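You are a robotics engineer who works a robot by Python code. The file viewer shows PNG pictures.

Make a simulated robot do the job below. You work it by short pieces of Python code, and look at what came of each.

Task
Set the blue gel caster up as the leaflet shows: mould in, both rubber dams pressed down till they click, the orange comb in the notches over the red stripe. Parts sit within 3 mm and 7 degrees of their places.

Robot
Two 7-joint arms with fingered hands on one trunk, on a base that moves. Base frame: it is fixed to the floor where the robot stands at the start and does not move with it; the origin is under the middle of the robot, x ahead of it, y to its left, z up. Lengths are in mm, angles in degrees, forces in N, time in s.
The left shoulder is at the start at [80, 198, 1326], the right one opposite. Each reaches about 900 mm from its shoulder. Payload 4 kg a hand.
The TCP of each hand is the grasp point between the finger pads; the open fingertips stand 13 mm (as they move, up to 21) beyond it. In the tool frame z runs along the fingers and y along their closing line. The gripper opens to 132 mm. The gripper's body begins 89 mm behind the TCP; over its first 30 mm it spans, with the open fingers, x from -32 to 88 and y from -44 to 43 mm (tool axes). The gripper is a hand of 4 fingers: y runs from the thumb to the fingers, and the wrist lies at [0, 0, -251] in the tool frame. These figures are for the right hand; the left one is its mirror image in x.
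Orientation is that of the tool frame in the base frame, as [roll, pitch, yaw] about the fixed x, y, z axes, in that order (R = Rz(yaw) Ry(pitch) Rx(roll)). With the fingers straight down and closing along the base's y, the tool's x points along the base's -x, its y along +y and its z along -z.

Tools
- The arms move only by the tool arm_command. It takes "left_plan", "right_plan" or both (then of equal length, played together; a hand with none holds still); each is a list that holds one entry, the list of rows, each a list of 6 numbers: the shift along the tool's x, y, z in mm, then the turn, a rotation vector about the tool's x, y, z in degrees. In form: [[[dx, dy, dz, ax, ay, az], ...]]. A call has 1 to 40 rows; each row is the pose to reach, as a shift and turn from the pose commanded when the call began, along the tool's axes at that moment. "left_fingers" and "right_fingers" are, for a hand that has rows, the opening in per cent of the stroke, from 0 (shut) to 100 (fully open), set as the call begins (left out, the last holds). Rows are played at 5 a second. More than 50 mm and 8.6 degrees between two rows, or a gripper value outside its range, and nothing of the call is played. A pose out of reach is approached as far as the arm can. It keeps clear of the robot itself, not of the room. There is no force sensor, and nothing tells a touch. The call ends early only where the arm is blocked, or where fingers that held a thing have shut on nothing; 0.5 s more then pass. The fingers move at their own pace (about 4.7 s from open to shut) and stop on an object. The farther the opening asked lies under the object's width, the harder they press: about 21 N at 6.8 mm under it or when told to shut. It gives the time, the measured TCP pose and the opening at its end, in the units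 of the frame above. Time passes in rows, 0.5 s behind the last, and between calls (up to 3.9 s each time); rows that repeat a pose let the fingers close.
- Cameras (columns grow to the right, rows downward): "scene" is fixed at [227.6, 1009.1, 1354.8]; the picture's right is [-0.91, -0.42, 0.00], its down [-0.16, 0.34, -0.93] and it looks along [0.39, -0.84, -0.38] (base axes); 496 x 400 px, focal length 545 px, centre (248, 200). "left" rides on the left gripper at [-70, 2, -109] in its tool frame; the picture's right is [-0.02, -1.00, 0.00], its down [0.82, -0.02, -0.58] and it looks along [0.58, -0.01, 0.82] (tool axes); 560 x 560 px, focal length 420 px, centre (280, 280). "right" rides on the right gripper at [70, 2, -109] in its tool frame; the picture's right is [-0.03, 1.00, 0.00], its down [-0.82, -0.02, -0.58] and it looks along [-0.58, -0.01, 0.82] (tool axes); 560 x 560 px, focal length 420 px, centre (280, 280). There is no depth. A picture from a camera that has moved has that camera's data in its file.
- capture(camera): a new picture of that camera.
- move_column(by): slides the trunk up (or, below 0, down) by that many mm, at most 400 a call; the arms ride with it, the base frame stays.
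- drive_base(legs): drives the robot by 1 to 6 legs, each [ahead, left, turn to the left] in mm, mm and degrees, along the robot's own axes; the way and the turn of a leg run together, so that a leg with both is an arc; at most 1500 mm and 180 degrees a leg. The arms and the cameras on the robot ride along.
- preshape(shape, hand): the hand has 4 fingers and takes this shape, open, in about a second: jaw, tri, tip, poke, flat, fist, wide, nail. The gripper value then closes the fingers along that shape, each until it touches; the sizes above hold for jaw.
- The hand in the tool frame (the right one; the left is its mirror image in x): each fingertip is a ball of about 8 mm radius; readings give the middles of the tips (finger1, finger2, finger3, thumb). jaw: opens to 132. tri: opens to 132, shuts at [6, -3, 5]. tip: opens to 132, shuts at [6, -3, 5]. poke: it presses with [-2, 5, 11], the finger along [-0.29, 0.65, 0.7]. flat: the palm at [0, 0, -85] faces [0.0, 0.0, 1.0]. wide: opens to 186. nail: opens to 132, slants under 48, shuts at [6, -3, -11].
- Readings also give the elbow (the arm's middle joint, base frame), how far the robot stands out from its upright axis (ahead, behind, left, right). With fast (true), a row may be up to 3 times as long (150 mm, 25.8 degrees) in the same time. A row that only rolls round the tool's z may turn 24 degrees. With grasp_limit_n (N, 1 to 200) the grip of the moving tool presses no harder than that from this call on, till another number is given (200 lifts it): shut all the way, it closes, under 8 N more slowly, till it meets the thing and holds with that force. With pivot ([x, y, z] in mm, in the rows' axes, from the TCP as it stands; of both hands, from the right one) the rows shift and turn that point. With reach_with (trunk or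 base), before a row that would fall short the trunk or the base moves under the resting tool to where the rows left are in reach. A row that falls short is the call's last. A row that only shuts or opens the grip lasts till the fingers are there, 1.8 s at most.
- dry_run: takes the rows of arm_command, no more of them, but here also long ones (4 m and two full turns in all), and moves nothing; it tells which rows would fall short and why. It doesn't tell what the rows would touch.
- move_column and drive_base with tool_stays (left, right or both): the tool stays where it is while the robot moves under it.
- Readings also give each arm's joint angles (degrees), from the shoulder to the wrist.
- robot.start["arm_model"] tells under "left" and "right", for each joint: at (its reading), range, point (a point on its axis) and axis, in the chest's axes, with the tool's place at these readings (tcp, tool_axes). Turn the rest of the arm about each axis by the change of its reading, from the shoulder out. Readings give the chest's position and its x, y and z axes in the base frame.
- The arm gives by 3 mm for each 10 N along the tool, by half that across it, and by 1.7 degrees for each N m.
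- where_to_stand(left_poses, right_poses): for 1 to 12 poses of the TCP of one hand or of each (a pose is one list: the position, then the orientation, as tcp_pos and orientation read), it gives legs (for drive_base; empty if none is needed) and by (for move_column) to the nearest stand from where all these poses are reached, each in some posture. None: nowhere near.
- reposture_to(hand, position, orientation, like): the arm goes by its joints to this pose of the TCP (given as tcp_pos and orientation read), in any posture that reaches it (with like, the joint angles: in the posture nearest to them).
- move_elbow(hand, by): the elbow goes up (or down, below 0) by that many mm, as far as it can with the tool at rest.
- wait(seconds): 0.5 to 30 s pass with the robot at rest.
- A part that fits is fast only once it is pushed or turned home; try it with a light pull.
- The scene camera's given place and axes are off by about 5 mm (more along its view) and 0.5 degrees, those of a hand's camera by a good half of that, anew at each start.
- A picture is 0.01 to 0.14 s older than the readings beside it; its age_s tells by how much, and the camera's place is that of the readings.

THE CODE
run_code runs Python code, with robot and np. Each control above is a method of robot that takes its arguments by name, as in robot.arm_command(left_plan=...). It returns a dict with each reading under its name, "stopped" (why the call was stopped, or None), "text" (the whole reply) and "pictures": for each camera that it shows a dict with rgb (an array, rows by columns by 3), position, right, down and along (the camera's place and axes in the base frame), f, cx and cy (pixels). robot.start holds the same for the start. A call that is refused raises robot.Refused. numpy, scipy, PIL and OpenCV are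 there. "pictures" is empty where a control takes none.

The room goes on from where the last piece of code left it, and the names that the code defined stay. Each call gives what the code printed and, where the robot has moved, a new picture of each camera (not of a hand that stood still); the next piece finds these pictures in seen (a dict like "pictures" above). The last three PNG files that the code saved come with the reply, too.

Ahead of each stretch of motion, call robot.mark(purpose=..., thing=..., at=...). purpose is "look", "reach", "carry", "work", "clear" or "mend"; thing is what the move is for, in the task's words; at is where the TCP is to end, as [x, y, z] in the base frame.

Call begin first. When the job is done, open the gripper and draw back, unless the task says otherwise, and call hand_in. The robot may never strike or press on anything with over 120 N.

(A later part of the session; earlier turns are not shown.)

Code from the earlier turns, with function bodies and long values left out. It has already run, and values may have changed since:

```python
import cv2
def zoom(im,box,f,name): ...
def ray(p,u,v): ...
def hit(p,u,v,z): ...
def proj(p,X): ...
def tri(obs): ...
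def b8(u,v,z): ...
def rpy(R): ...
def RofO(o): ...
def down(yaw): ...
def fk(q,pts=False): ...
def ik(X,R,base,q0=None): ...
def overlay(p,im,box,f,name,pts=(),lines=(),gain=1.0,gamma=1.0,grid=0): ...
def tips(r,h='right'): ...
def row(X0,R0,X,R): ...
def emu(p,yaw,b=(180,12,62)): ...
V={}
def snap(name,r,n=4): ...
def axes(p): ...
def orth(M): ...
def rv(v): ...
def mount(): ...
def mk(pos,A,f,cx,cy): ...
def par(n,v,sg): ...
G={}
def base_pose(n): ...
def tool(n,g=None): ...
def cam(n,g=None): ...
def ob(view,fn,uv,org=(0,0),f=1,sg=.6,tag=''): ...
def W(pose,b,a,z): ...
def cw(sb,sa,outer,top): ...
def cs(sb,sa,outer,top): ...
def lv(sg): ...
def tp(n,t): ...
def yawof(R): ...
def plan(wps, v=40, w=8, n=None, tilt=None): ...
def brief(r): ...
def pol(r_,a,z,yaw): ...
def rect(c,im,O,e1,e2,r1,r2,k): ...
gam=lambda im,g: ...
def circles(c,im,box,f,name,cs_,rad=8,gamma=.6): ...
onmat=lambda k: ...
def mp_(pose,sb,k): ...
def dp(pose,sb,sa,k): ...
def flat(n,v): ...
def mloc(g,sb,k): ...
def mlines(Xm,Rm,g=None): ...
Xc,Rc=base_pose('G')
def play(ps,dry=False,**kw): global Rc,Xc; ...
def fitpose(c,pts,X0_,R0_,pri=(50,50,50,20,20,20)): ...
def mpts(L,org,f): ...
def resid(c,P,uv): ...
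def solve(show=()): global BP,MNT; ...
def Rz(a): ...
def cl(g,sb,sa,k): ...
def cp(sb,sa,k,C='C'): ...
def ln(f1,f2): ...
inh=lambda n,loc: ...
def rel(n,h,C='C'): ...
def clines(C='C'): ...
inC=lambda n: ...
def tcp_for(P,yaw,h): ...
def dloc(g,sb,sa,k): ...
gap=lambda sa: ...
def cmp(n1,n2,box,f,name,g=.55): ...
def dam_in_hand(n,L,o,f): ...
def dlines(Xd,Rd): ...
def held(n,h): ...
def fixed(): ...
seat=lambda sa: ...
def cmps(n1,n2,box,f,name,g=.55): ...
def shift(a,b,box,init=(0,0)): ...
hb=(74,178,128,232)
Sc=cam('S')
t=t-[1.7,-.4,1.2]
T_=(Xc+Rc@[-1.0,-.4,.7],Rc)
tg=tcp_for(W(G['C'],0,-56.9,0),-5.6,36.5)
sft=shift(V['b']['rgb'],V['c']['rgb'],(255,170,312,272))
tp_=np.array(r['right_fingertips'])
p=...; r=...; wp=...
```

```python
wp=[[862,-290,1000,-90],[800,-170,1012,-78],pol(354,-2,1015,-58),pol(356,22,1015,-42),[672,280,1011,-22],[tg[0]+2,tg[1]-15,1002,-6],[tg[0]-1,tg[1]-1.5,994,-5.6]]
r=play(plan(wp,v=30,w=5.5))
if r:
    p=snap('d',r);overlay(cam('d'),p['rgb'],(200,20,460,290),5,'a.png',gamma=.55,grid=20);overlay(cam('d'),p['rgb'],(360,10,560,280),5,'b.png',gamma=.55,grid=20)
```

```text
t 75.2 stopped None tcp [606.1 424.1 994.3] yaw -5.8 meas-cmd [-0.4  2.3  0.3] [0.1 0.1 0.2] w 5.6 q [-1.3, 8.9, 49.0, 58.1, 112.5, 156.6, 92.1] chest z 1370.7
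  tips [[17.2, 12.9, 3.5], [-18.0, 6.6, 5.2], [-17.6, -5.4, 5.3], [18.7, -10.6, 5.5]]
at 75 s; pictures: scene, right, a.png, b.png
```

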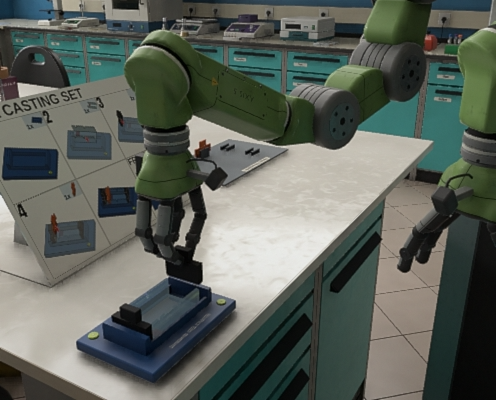

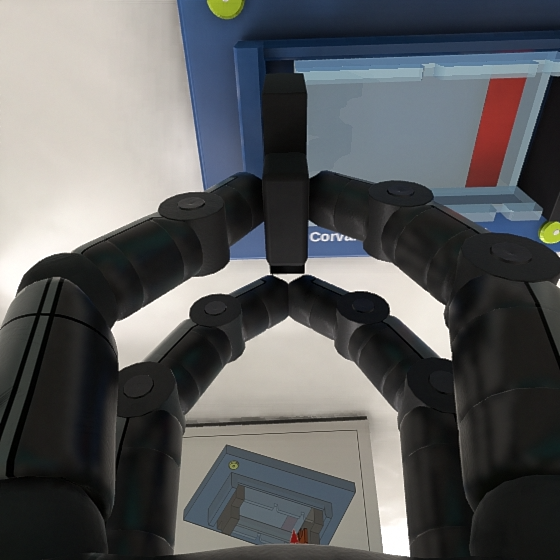

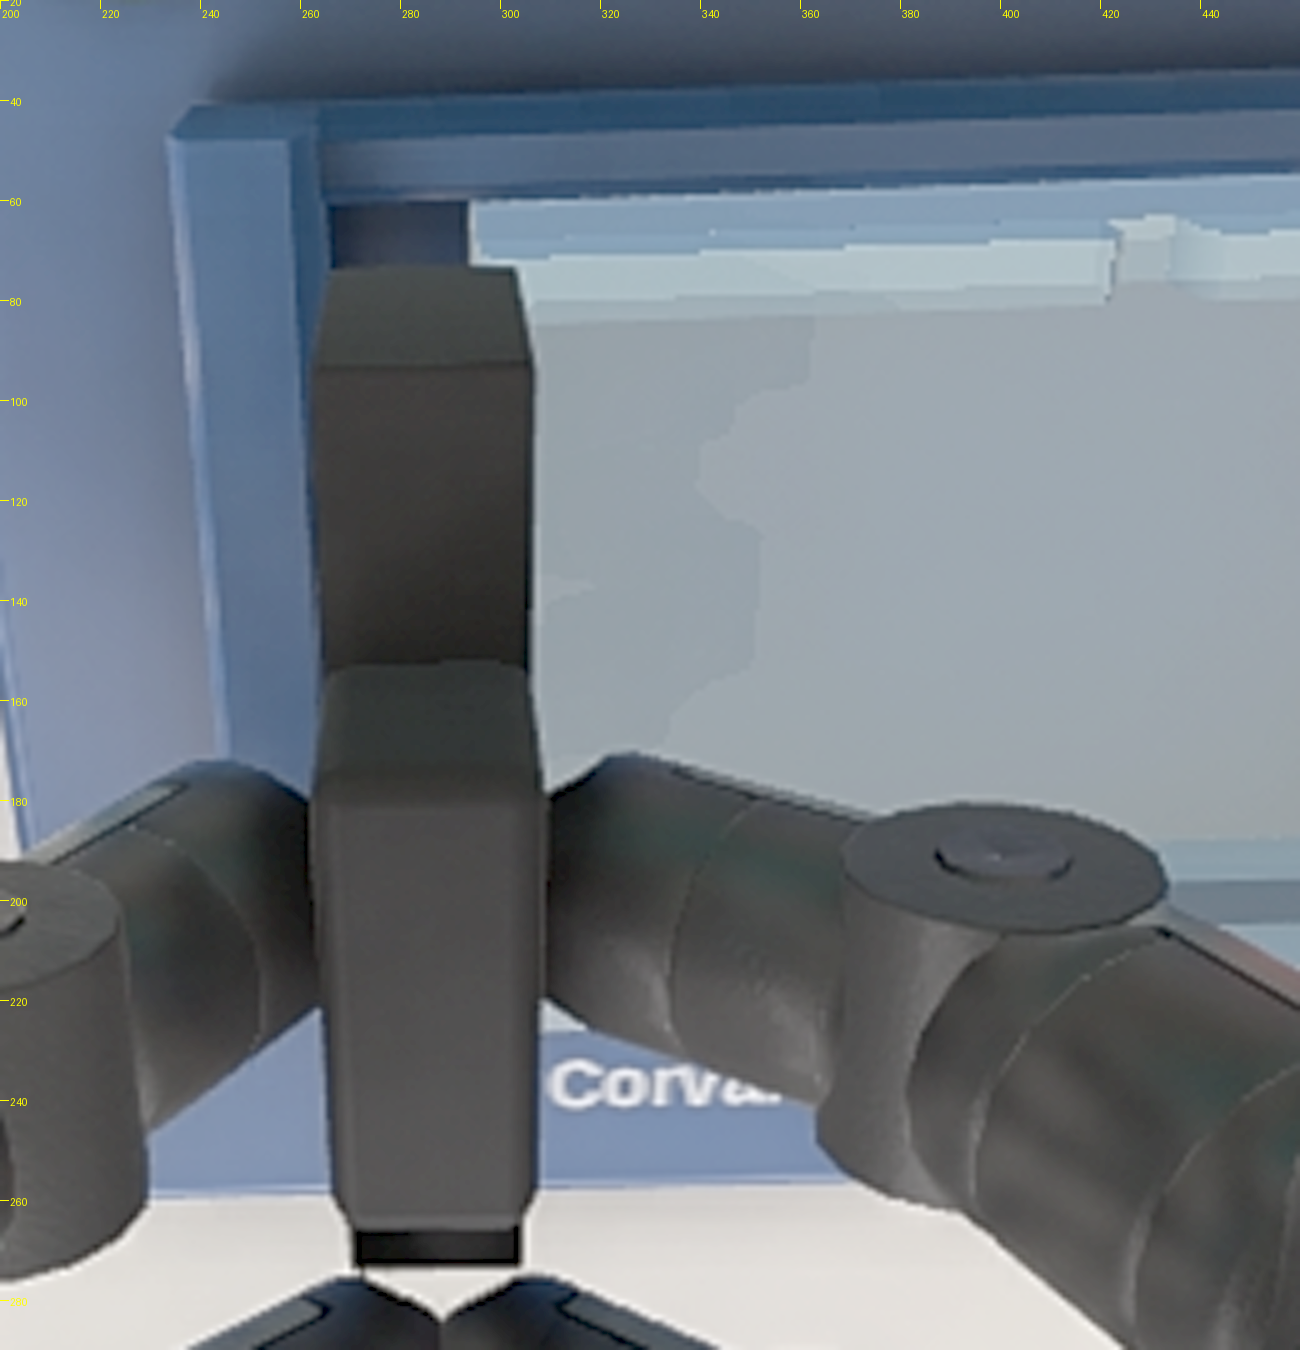

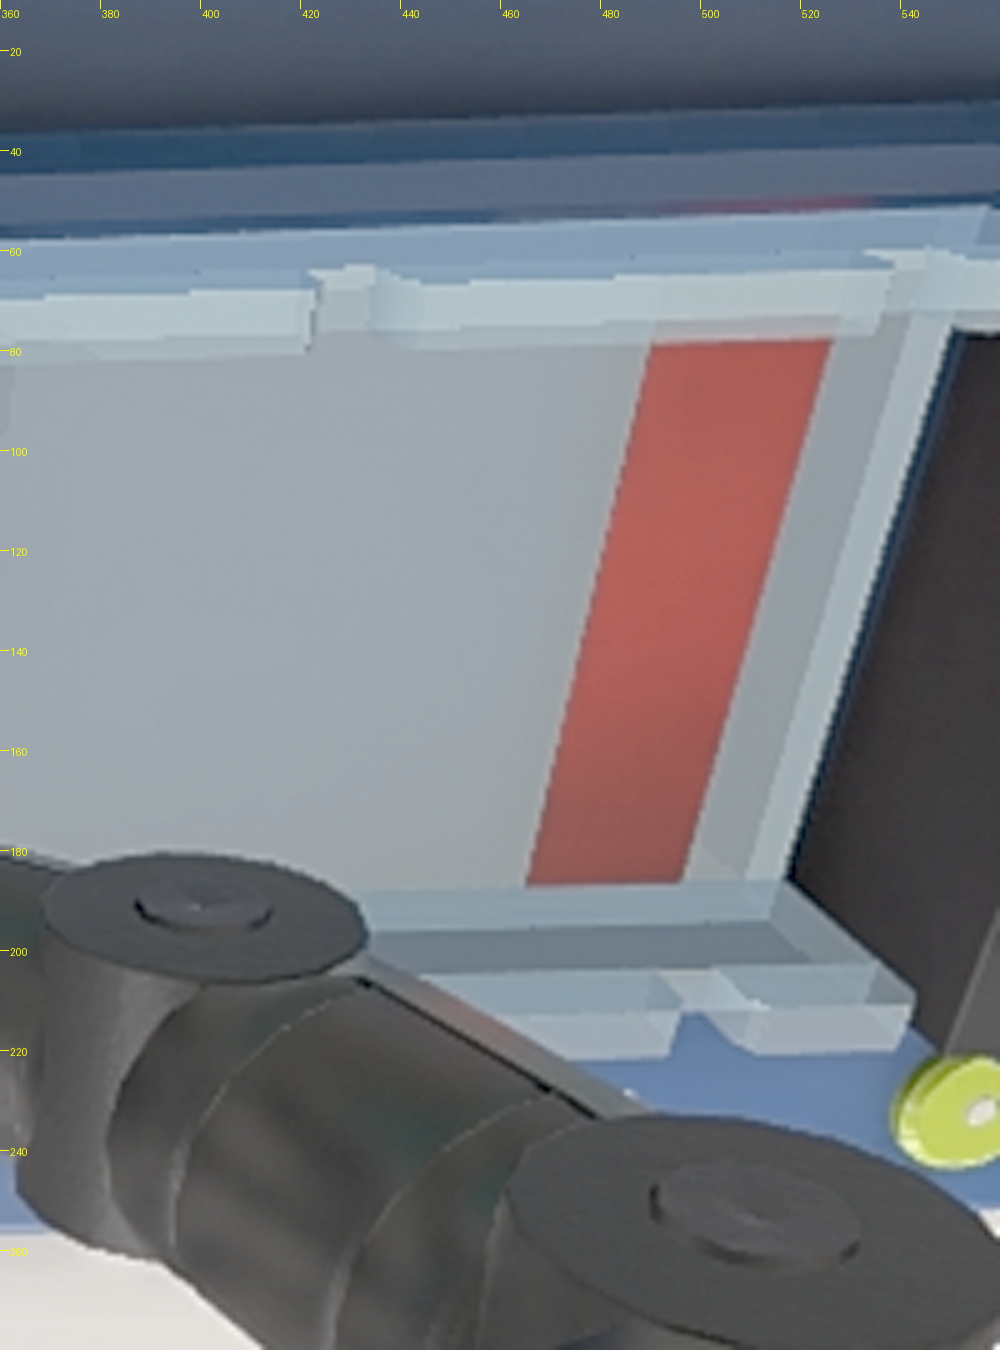

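```python
o=(200,20)
par('DH2',[18,0,40,0,0,0],[2,2,2,2,2,2])
dam_in_hand('DH2',[(1,'sh',(311,368),(535,365),.5),(-1,'sh',(352,1270),(523,1268),.5),(1,'knee',(327,268),(516,266),.5),(1,'top',(310,790),(548,787),1.5),(-1,'top',(334,1231),(539,1228),1.2)],o,5)
ob('d',cp(-1,-1,'wi'),(288,139),o,5);ob('d',ln(cp(-1,-1,'wi'),cp(1,-1,'wi')),(308,560),o,5);ob('d',ln(cp(-1,-1,'wc'),cp(1,-1,'wc')),(319,160),o,5)
ob('d',mp_(inC('MC'),1,'nb'),(468,202),o,5)
o=(360,10)
ob('d',lv(1),(984,1110),o,5)
for k,uv in [('s+',(668,1056)),('s-',(757,1054)),('ft',(897,1050))]: ob('d',mp_(inC('MC'),-1,k),uv,o,5,tag=k)
solve(['C','MC','DH2','vd','ci','md'])
rel('d','DH2')
overlay(cam('d'),p['rgb'],(200,20,560,290),3.8,'a.png',gamma=.55,grid=20,lines=fixed()+dlines(*held('d','DH2')))
overlay(cam('S'),p['scene'],(140,230,240,330),10,'c.png',gamma=.6,lines=dlines(*held('d','DH2')))
```

```text
rms 0.59 [(14, 'S', '', [0.1, -2.7]), (55, 'D', 'D1root', [0.3, -2.8]), (56, 'D', 'D1root', [0.7, -2.6])]
mp [ 0.31 -1.19 -0.32] +- [0.39 0.27 0.44]
mr [-0.   -0.13 -0.03] +- [0.08 0.08 0.08]
ff [0.35 0.67] +- [1.06 1.67]
C [595.22 481.63 918.34  -5.62] +- [0.28 0.29 0.56 0.09]
MC [  0.19  -1.18   1.84 180.18] +- [0.1  0.12 0.48 0.1 ]
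DH2 [18.41  1.12 39.42 -0.21  1.3   0.19] +- [0.35 0.23 0.67 0.27 0.31 0.16]
vd [-0.39  0.34  0.35 -0.02  0.01 -0.  ] +- [0.32 0.3  0.36 0.07 0.07 0.06]
ci [62.94  4.66 31.14 29.5 ] +- [0.15 0.35 0.14 0.11]
md [29.26 50.18 27.48  0.99  7.24  3.64 34.1 ] +- [0.08 0.15 0.31 0.11 1.03 0.06 0.14]
in caster frame [ -1.98 -55.73  37.08] yaw 89.62 up axis (deg) [ 1.4  -0.15]
at 75 s; pictures: a.png, c.png
```

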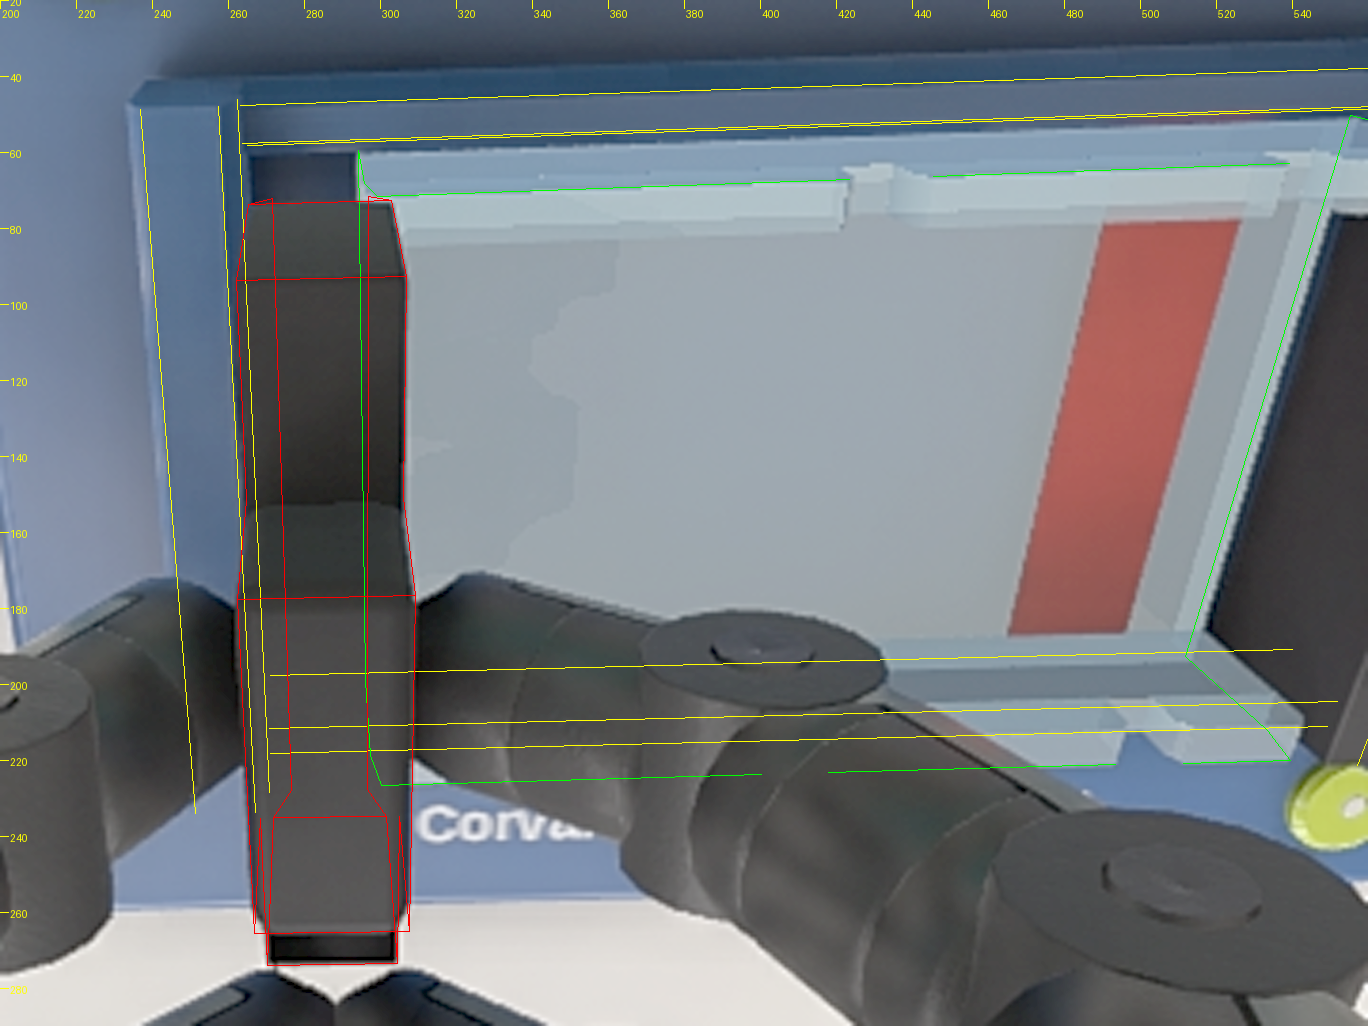

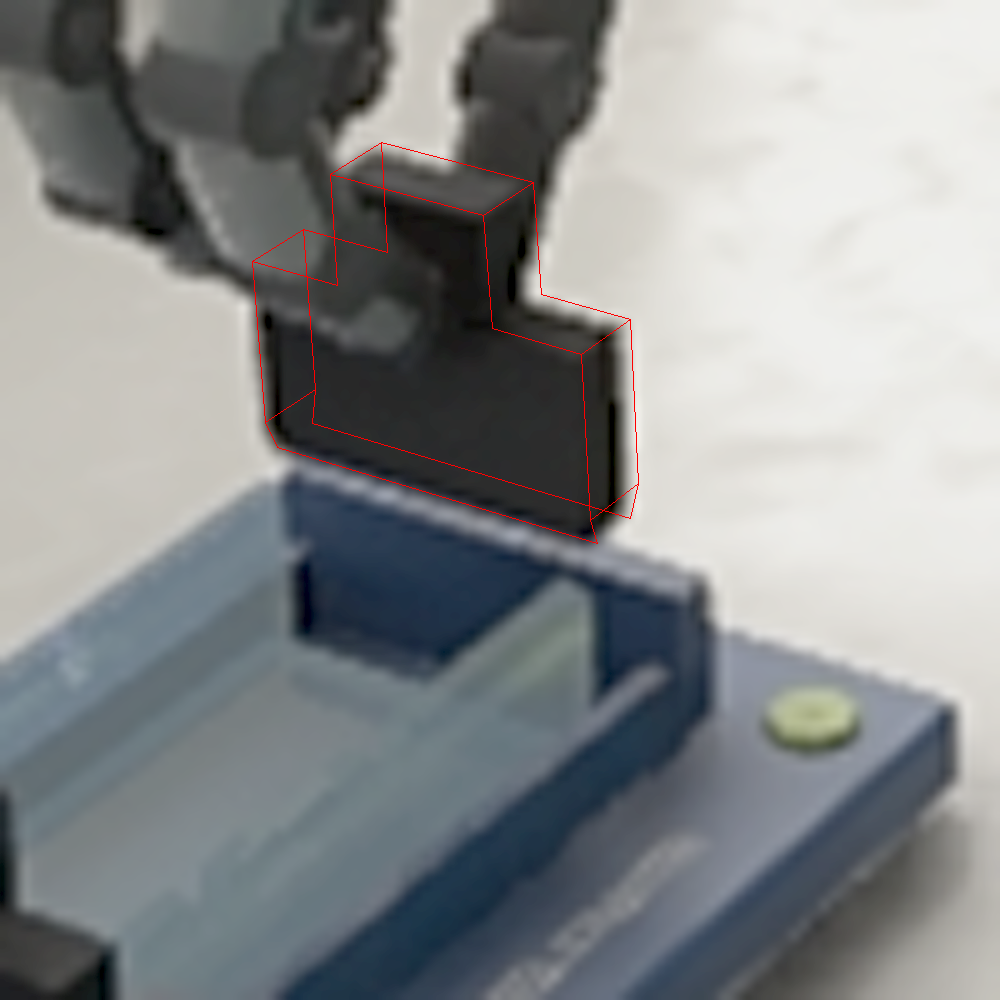

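```python
def goal(n,h,b,a,z,ref):
    Xd,Rd=held(n,h);dR=Rz(G['C'][3]+90)@Rd.T;X,R=tool(n)
    Xn=W(G['C'],b,a,z)+dR@(X-Xd)
    return ref[0]+(Xn-X),dR@ref[1]
ref=(Xc.copy(),Rc.copy())
r=play([goal('d','DH2',0,a,z,ref) for a,z in ((-56.9,35),(-56.9,31),(-56.9,27),(-56.8,23),(-56.7,19),(-56.6,15),(-56.5,11),(-56.5,7))])
p=snap('e',r)
cmp('d','e',(200,40,370,300),4,'b.png')
overlay(cam('e'),p['rgb'],(200,20,560,300),3.8,'a.png',gamma=.55,grid=20,lines=fixed(),pts=[lv(1)(G)])
cmps('d','e',(65,235,250,390),6,'c.png')
rel('e','DH2')
```

```text
t 77.8 stopped None tcp [607.  421.1 965.8] yaw -5.3 meas-cmd [-0.5 -0.1  1.4] [ 0.15 -0.1   0.08] w 5.0 q [-1.9, 8.0, 44.8, 60.0, 118.6, 147.5, 99.3] chest z 1371.2
  tips [[17.1, 11.8, 4.4], [-18.0, 6.6, 5.2], [-17.6, -5.4, 5.3], [19.0, -12.3, 5.6]]
in caster frame [ -0.04 -58.44   6.87] yaw 90.10 up axis (deg) [-0.23  0.07]
at 78 s; pictures: scene, right, b.png, a.png, c.png
```

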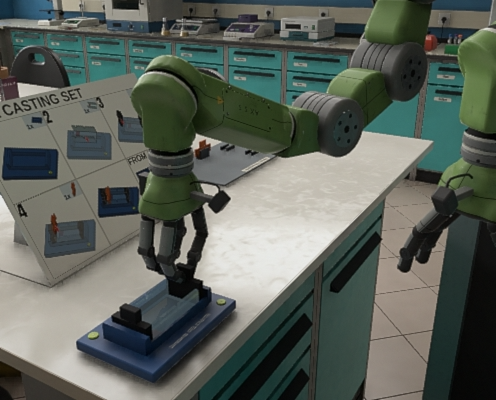

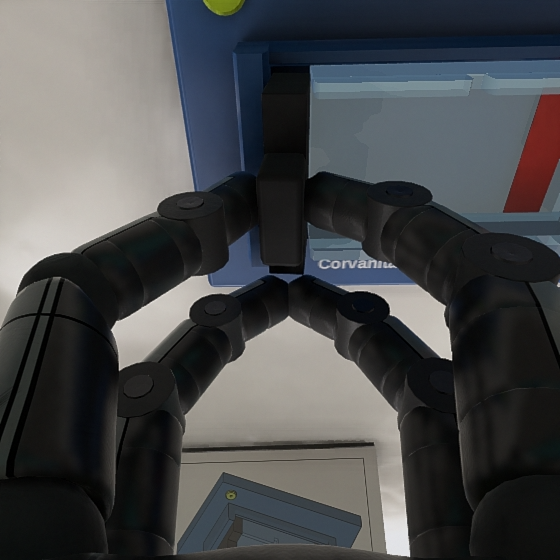

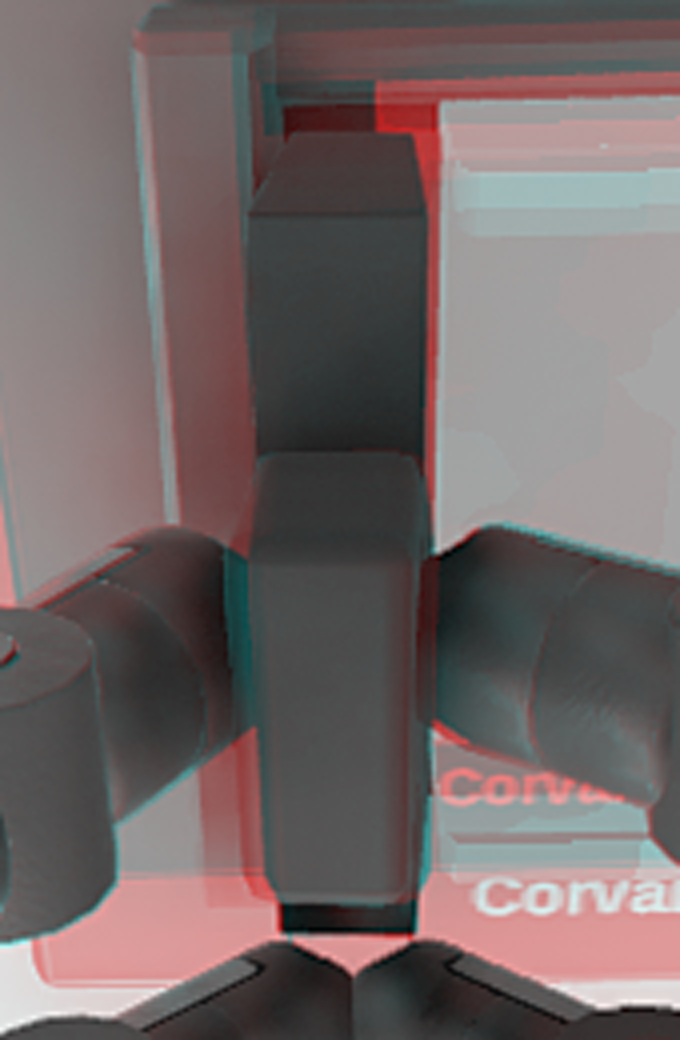

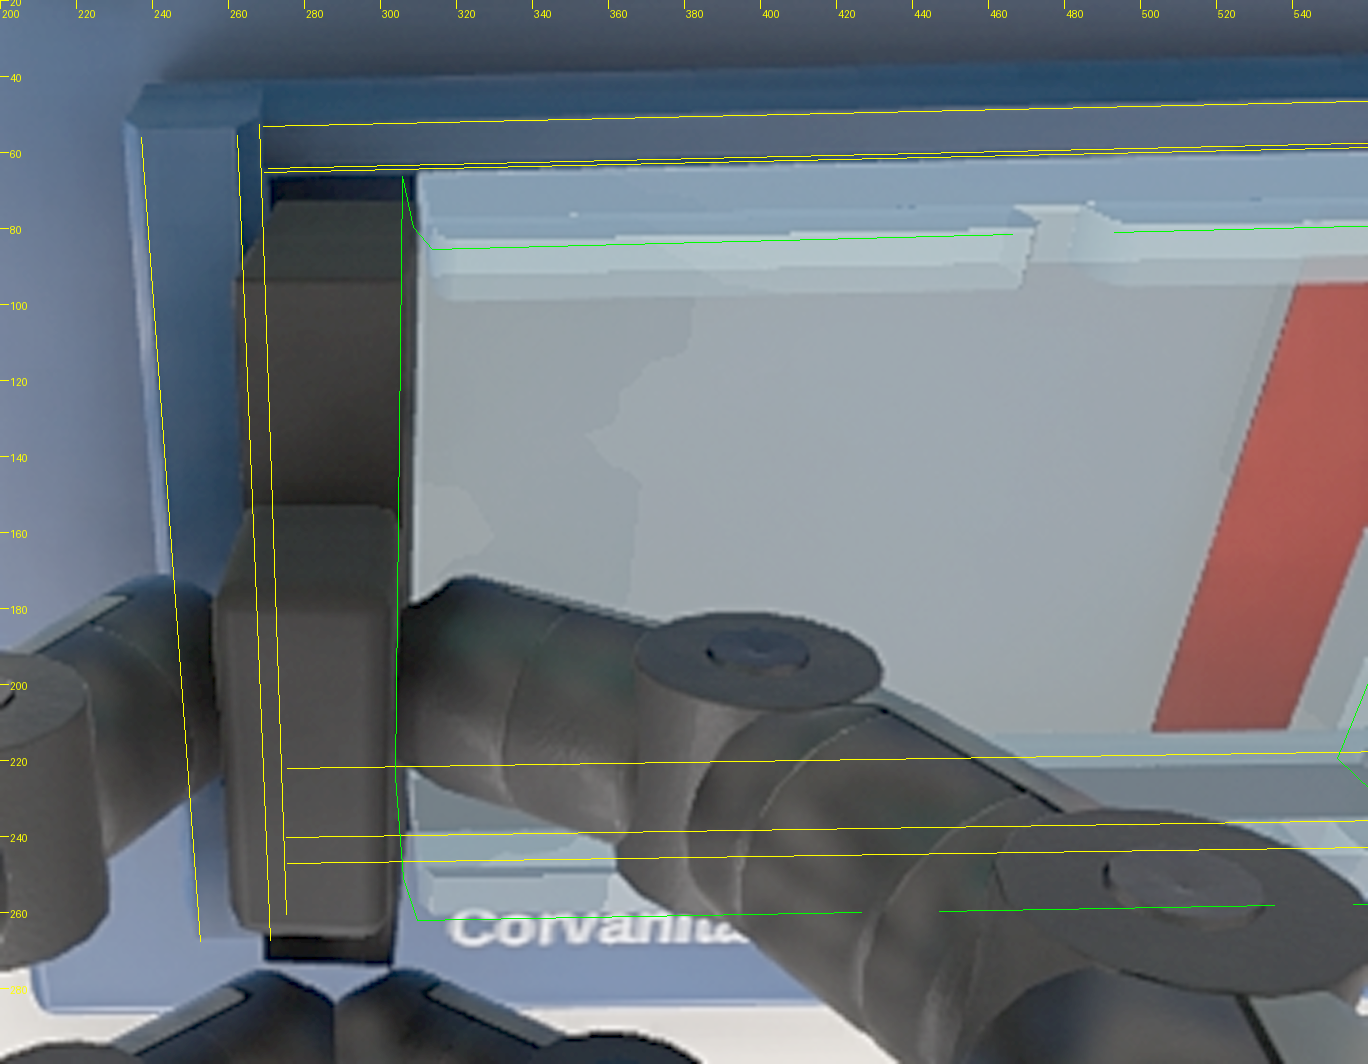

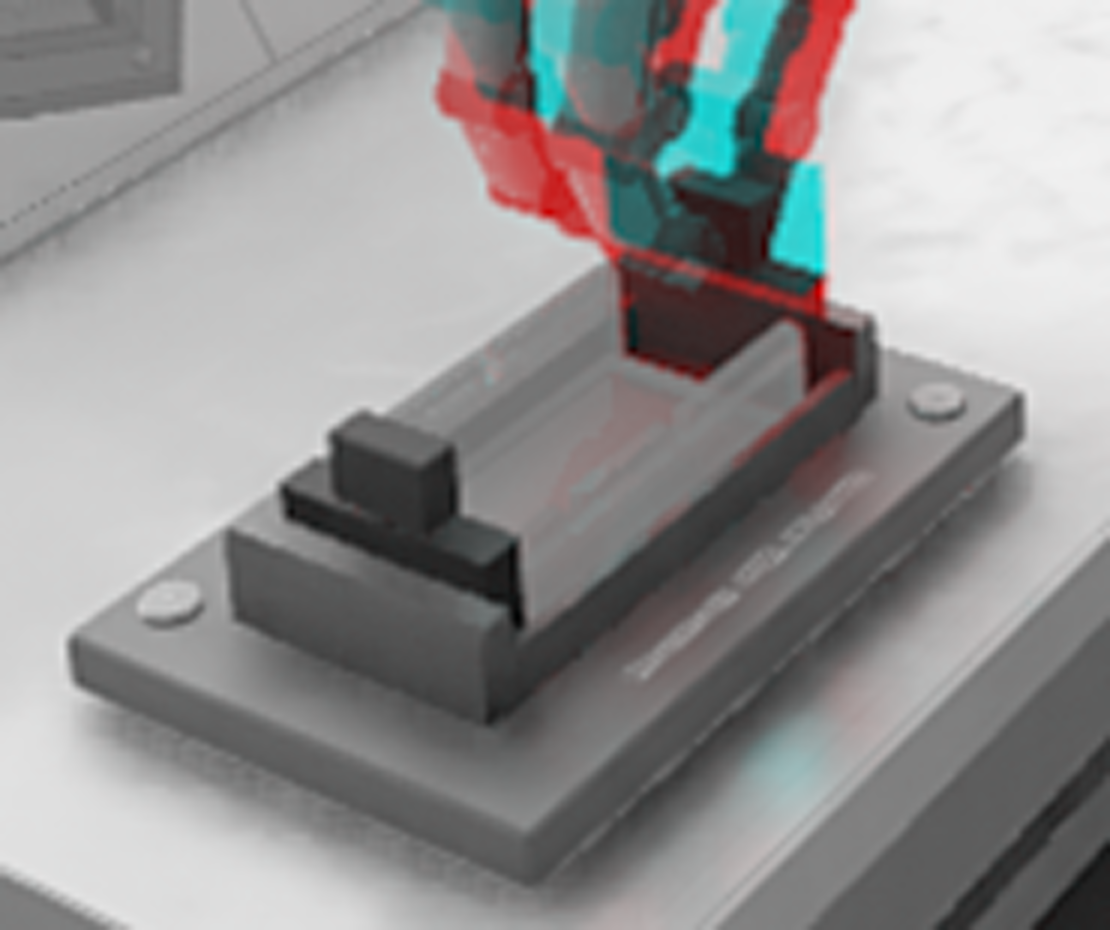

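```python
d=Rz(-5.6)@[0,2.2,0]
r=play([(Xc+d*k-[0,0,z],Rc) for k,z in ((.7,.5),(1,2))])
p=snap('f',r)
cmp('d','f',(200,40,370,300),4,'b.png')
overlay(cam('f'),p['rgb'],(200,20,560,300),3.8,'a.png',gamma=.55,grid=20,pts=[lv(1)(G)])
rel('f','DH2')
```

```text
t 78.5 stopped None tcp [607.6 422.5 961.4] yaw -5.2 meas-cmd [-0.1 -0.9 -1. ] [ 0.25  0.   -0.02] w 5.0 q [-1.9, 8.8, 43.7, 59.9, 119.3, 146.7, 99.9] chest z 1371.2
  tips [[17.1, 11.8, 4.4], [-18.0, 6.6, 5.2], [-17.6, -5.4, 5.3], [19.0, -12.3, 5.6]]
in caster frame [  0.77 -56.66   3.4 ] yaw 90.17 up axis (deg) [-0.17  0.15]
at 79 s; pictures: scene, b.png, a.png
```

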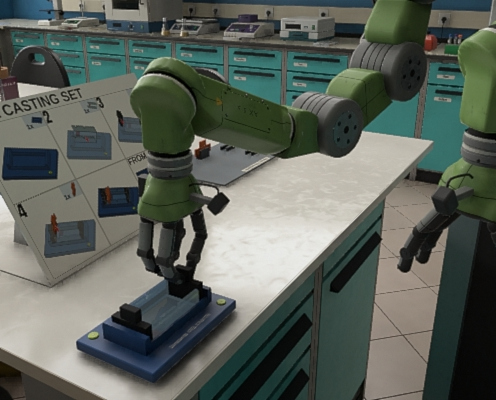

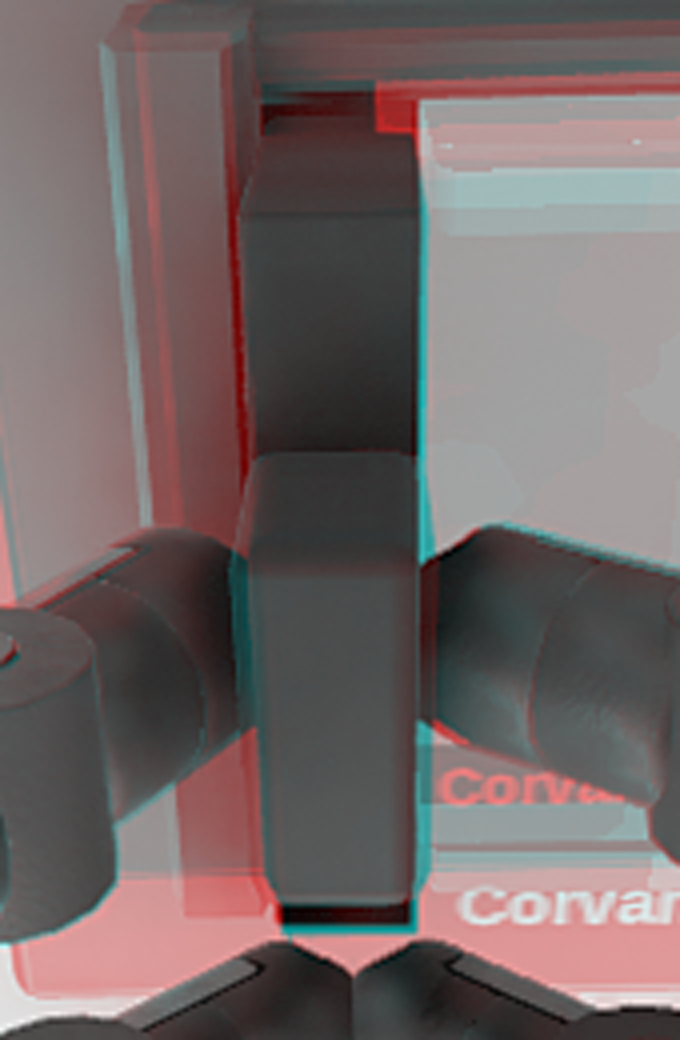

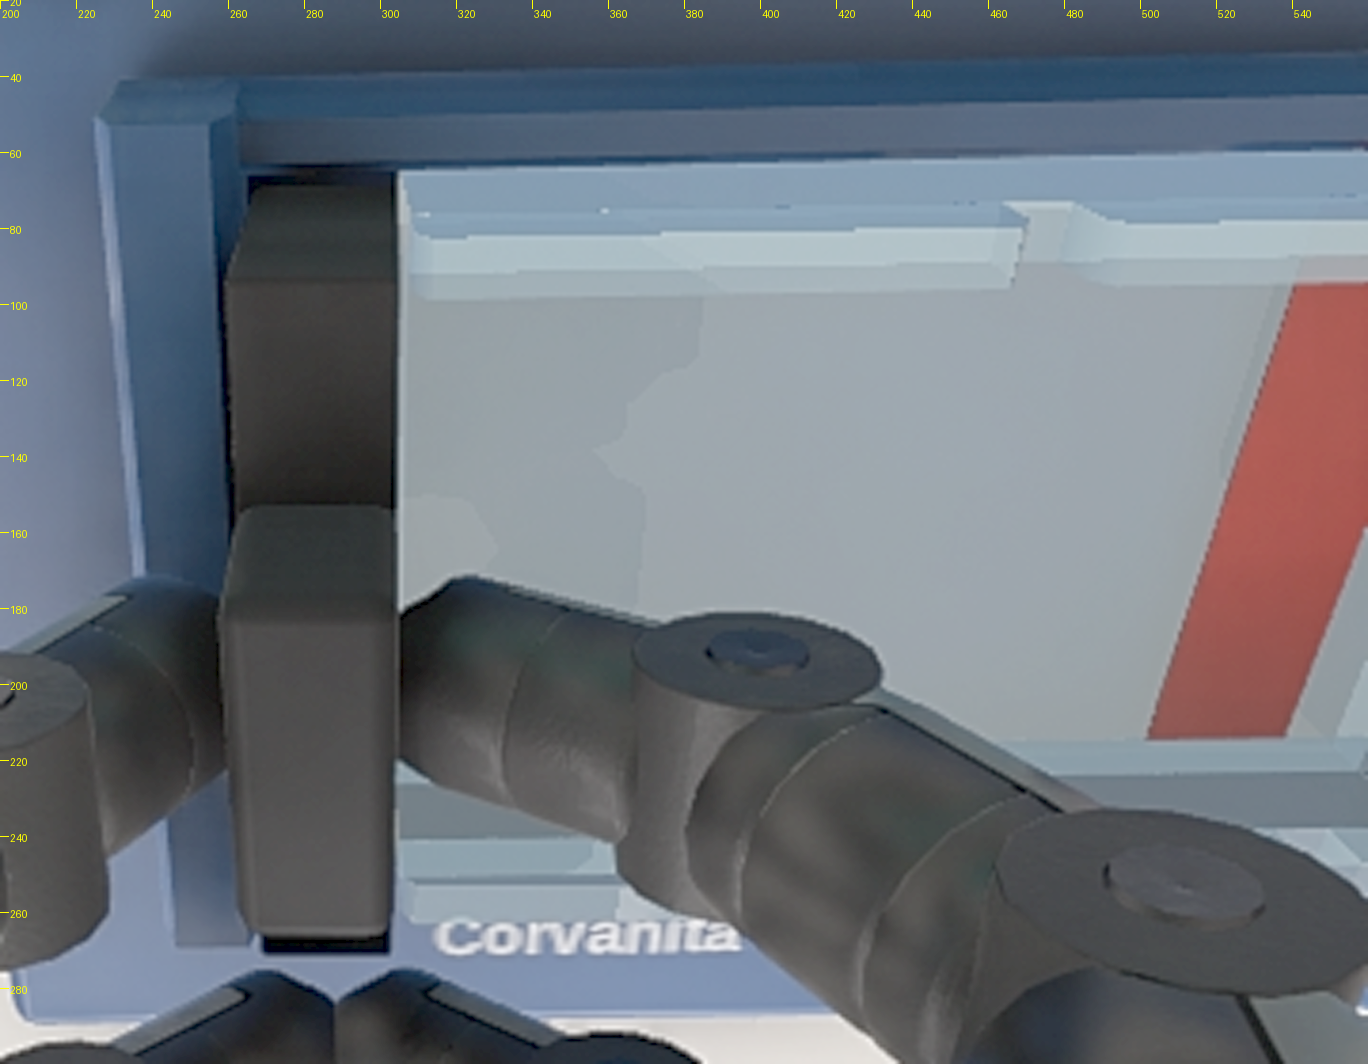

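```python
o=(200,20);f=3.8
par('DH3',[18,0,40,0,0,0],[2,2,2,5,5,5])
dam_in_hand('DH3',[(1,'sh',(224,281),(395,278),.5),(-1,'sh',(262,953),(391,954),.5),(1,'knee',(254,186),(395,184),.7),(1,'top',(218,617),(400,615),1.5),(-1,'top',(238,938),(394,936),1.2)],o,f)
ob('f',cp(-1,-1,'wi'),(209,123),o,f);ob('f',ln(cp(-1,-1,'wi'),cp(1,-1,'wi')),(229,540),o,f);ob('f',cp(1,-1,'wi'),(248,946),o,f)
for uv in [(260,121),(1360,95)]: ob('f',ln(cp(-1,-1,'ro'),cp(-1,1,'ro')),uv,o,f)
for uv in [(260,165),(1360,141)]: ob('f',ln(cp(-1,-1,'rt'),cp(-1,1,'rt')),uv,o,f)
solve(['C','DH3','vf'])
rel('f','DH3')
overlay(cam('f'),p['rgb'],(200,20,400,300),5,'a.png',gamma=.55,grid=20,lines=clines()+dlines(*held('f','DH3')))
overlay(cam('S'),p['scene'],(140,230,240,330),10,'c.png',gamma=.6,lines=dlines(*held('f','DH3')))
```

```text
rms 0.59 [(14, 'S', '', [0.0, -2.7]), (55, 'D', 'D1root', [0.3, -2.9]), (56, 'D', 'D1root', [0.7, -2.7])]
mp [ 0.29 -1.2  -0.33] +- [0.38 0.27 0.43]
mr [-0.01 -0.14 -0.04] +- [0.08 0.08 0.08]
ff [0.38 0.65] +- [1.04 1.67]
C [595.22 481.63 918.27  -5.62] +- [0.26 0.27 0.55 0.09]
DH3 [20.15  1.76 39.24 -2.57  4.07  0.02] +- [0.37 0.25 0.65 0.35 0.35 0.17]
vf [ 0.28  0.11  0.56 -0.    0.   -0.  ] +- [0.29 0.27 0.45 0.07 0.07 0.06]
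in caster frame [ -0.69 -55.9    4.18] yaw 90.32 up axis (deg) [ 2.62 -2.19]
at 79 s; pictures: a.png, c.png
```

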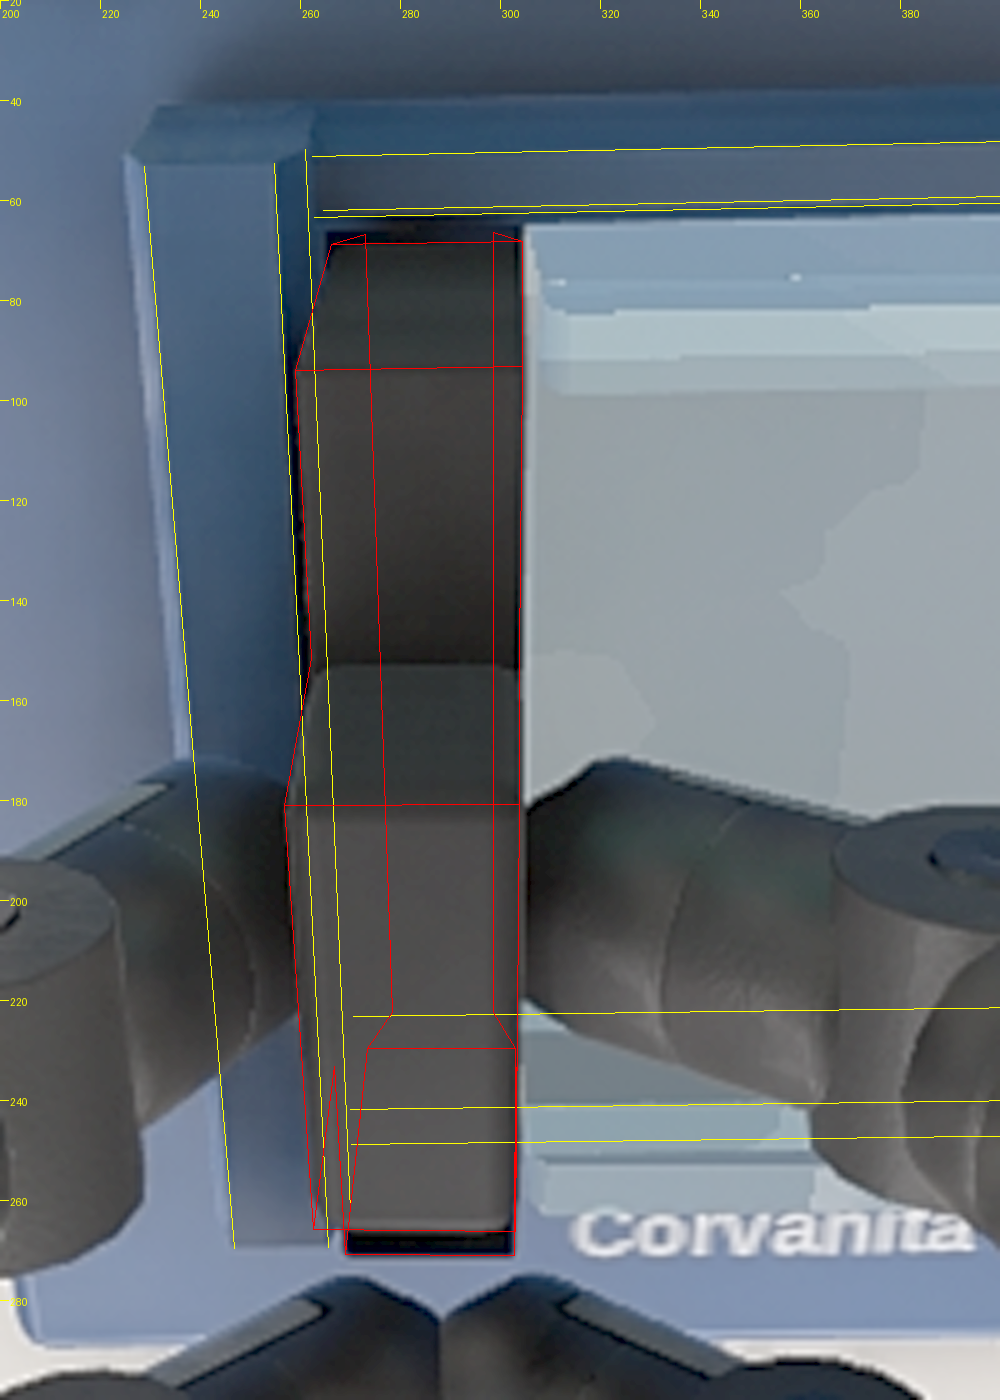

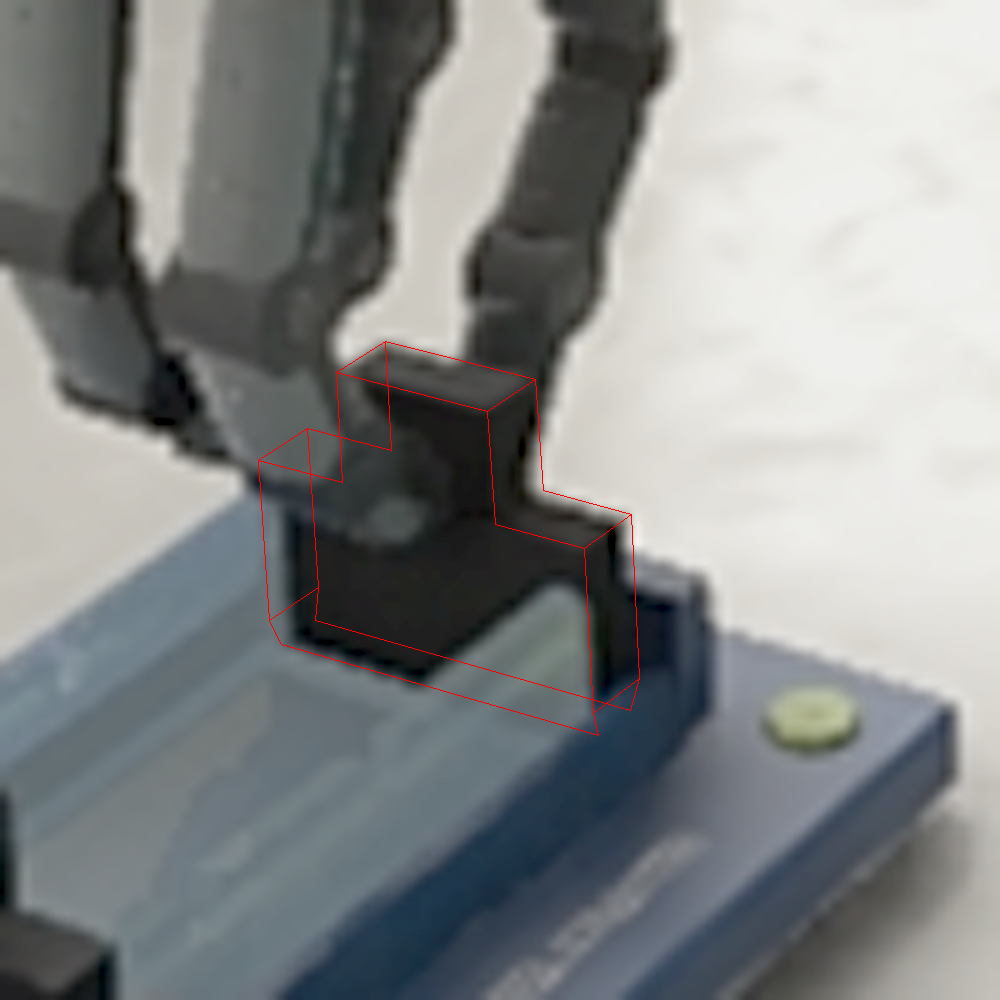

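```python
robot.mark(purpose='work',thing='rubber dam',at=[607,423.5,957])
d=Rz(-5.6)@[-.8,.6,0];zf=Xc[2]
r=play([(Xc+d-[0,0,z],Rc) for z in (.5,2,4,6,8,10,12,13)],right_fingers=0,grasp_limit_n=20)
p=snap('g',r)
overlay(cam('g'),p['rgb'],(200,20,400,300),5,'a.png',gamma=.55,grid=20)
overlay(cam('S'),p['scene'],(140,230,240,330),10,'c.png',gamma=.6,lines=dlines(*seat(-1)))
rel('g','DH3')
```

```text
t 80.5 stopped None tcp [606.9 423.7 957.8] yaw -5.3 meas-cmd [-0.  -0.4  8.4] [-0.25  0.2   0.08] w 6.4 q [-1.9, 9.7, 41.5, 60.6, 121.1, 144.9, 101.4] chest z 1371.6
  tips [[18.2, 11.1, 2.6], [-17.8, 6.0, 4.8], [-17.3, -4.5, 4.9], [19.1, -10.0, 3.9]]
in caster frame [ -1.73 -54.79  -0.63] yaw 90.27 up axis (deg) [ 2.8  -2.59]
at 81 s; pictures: scene, right, a.png, c.png
```

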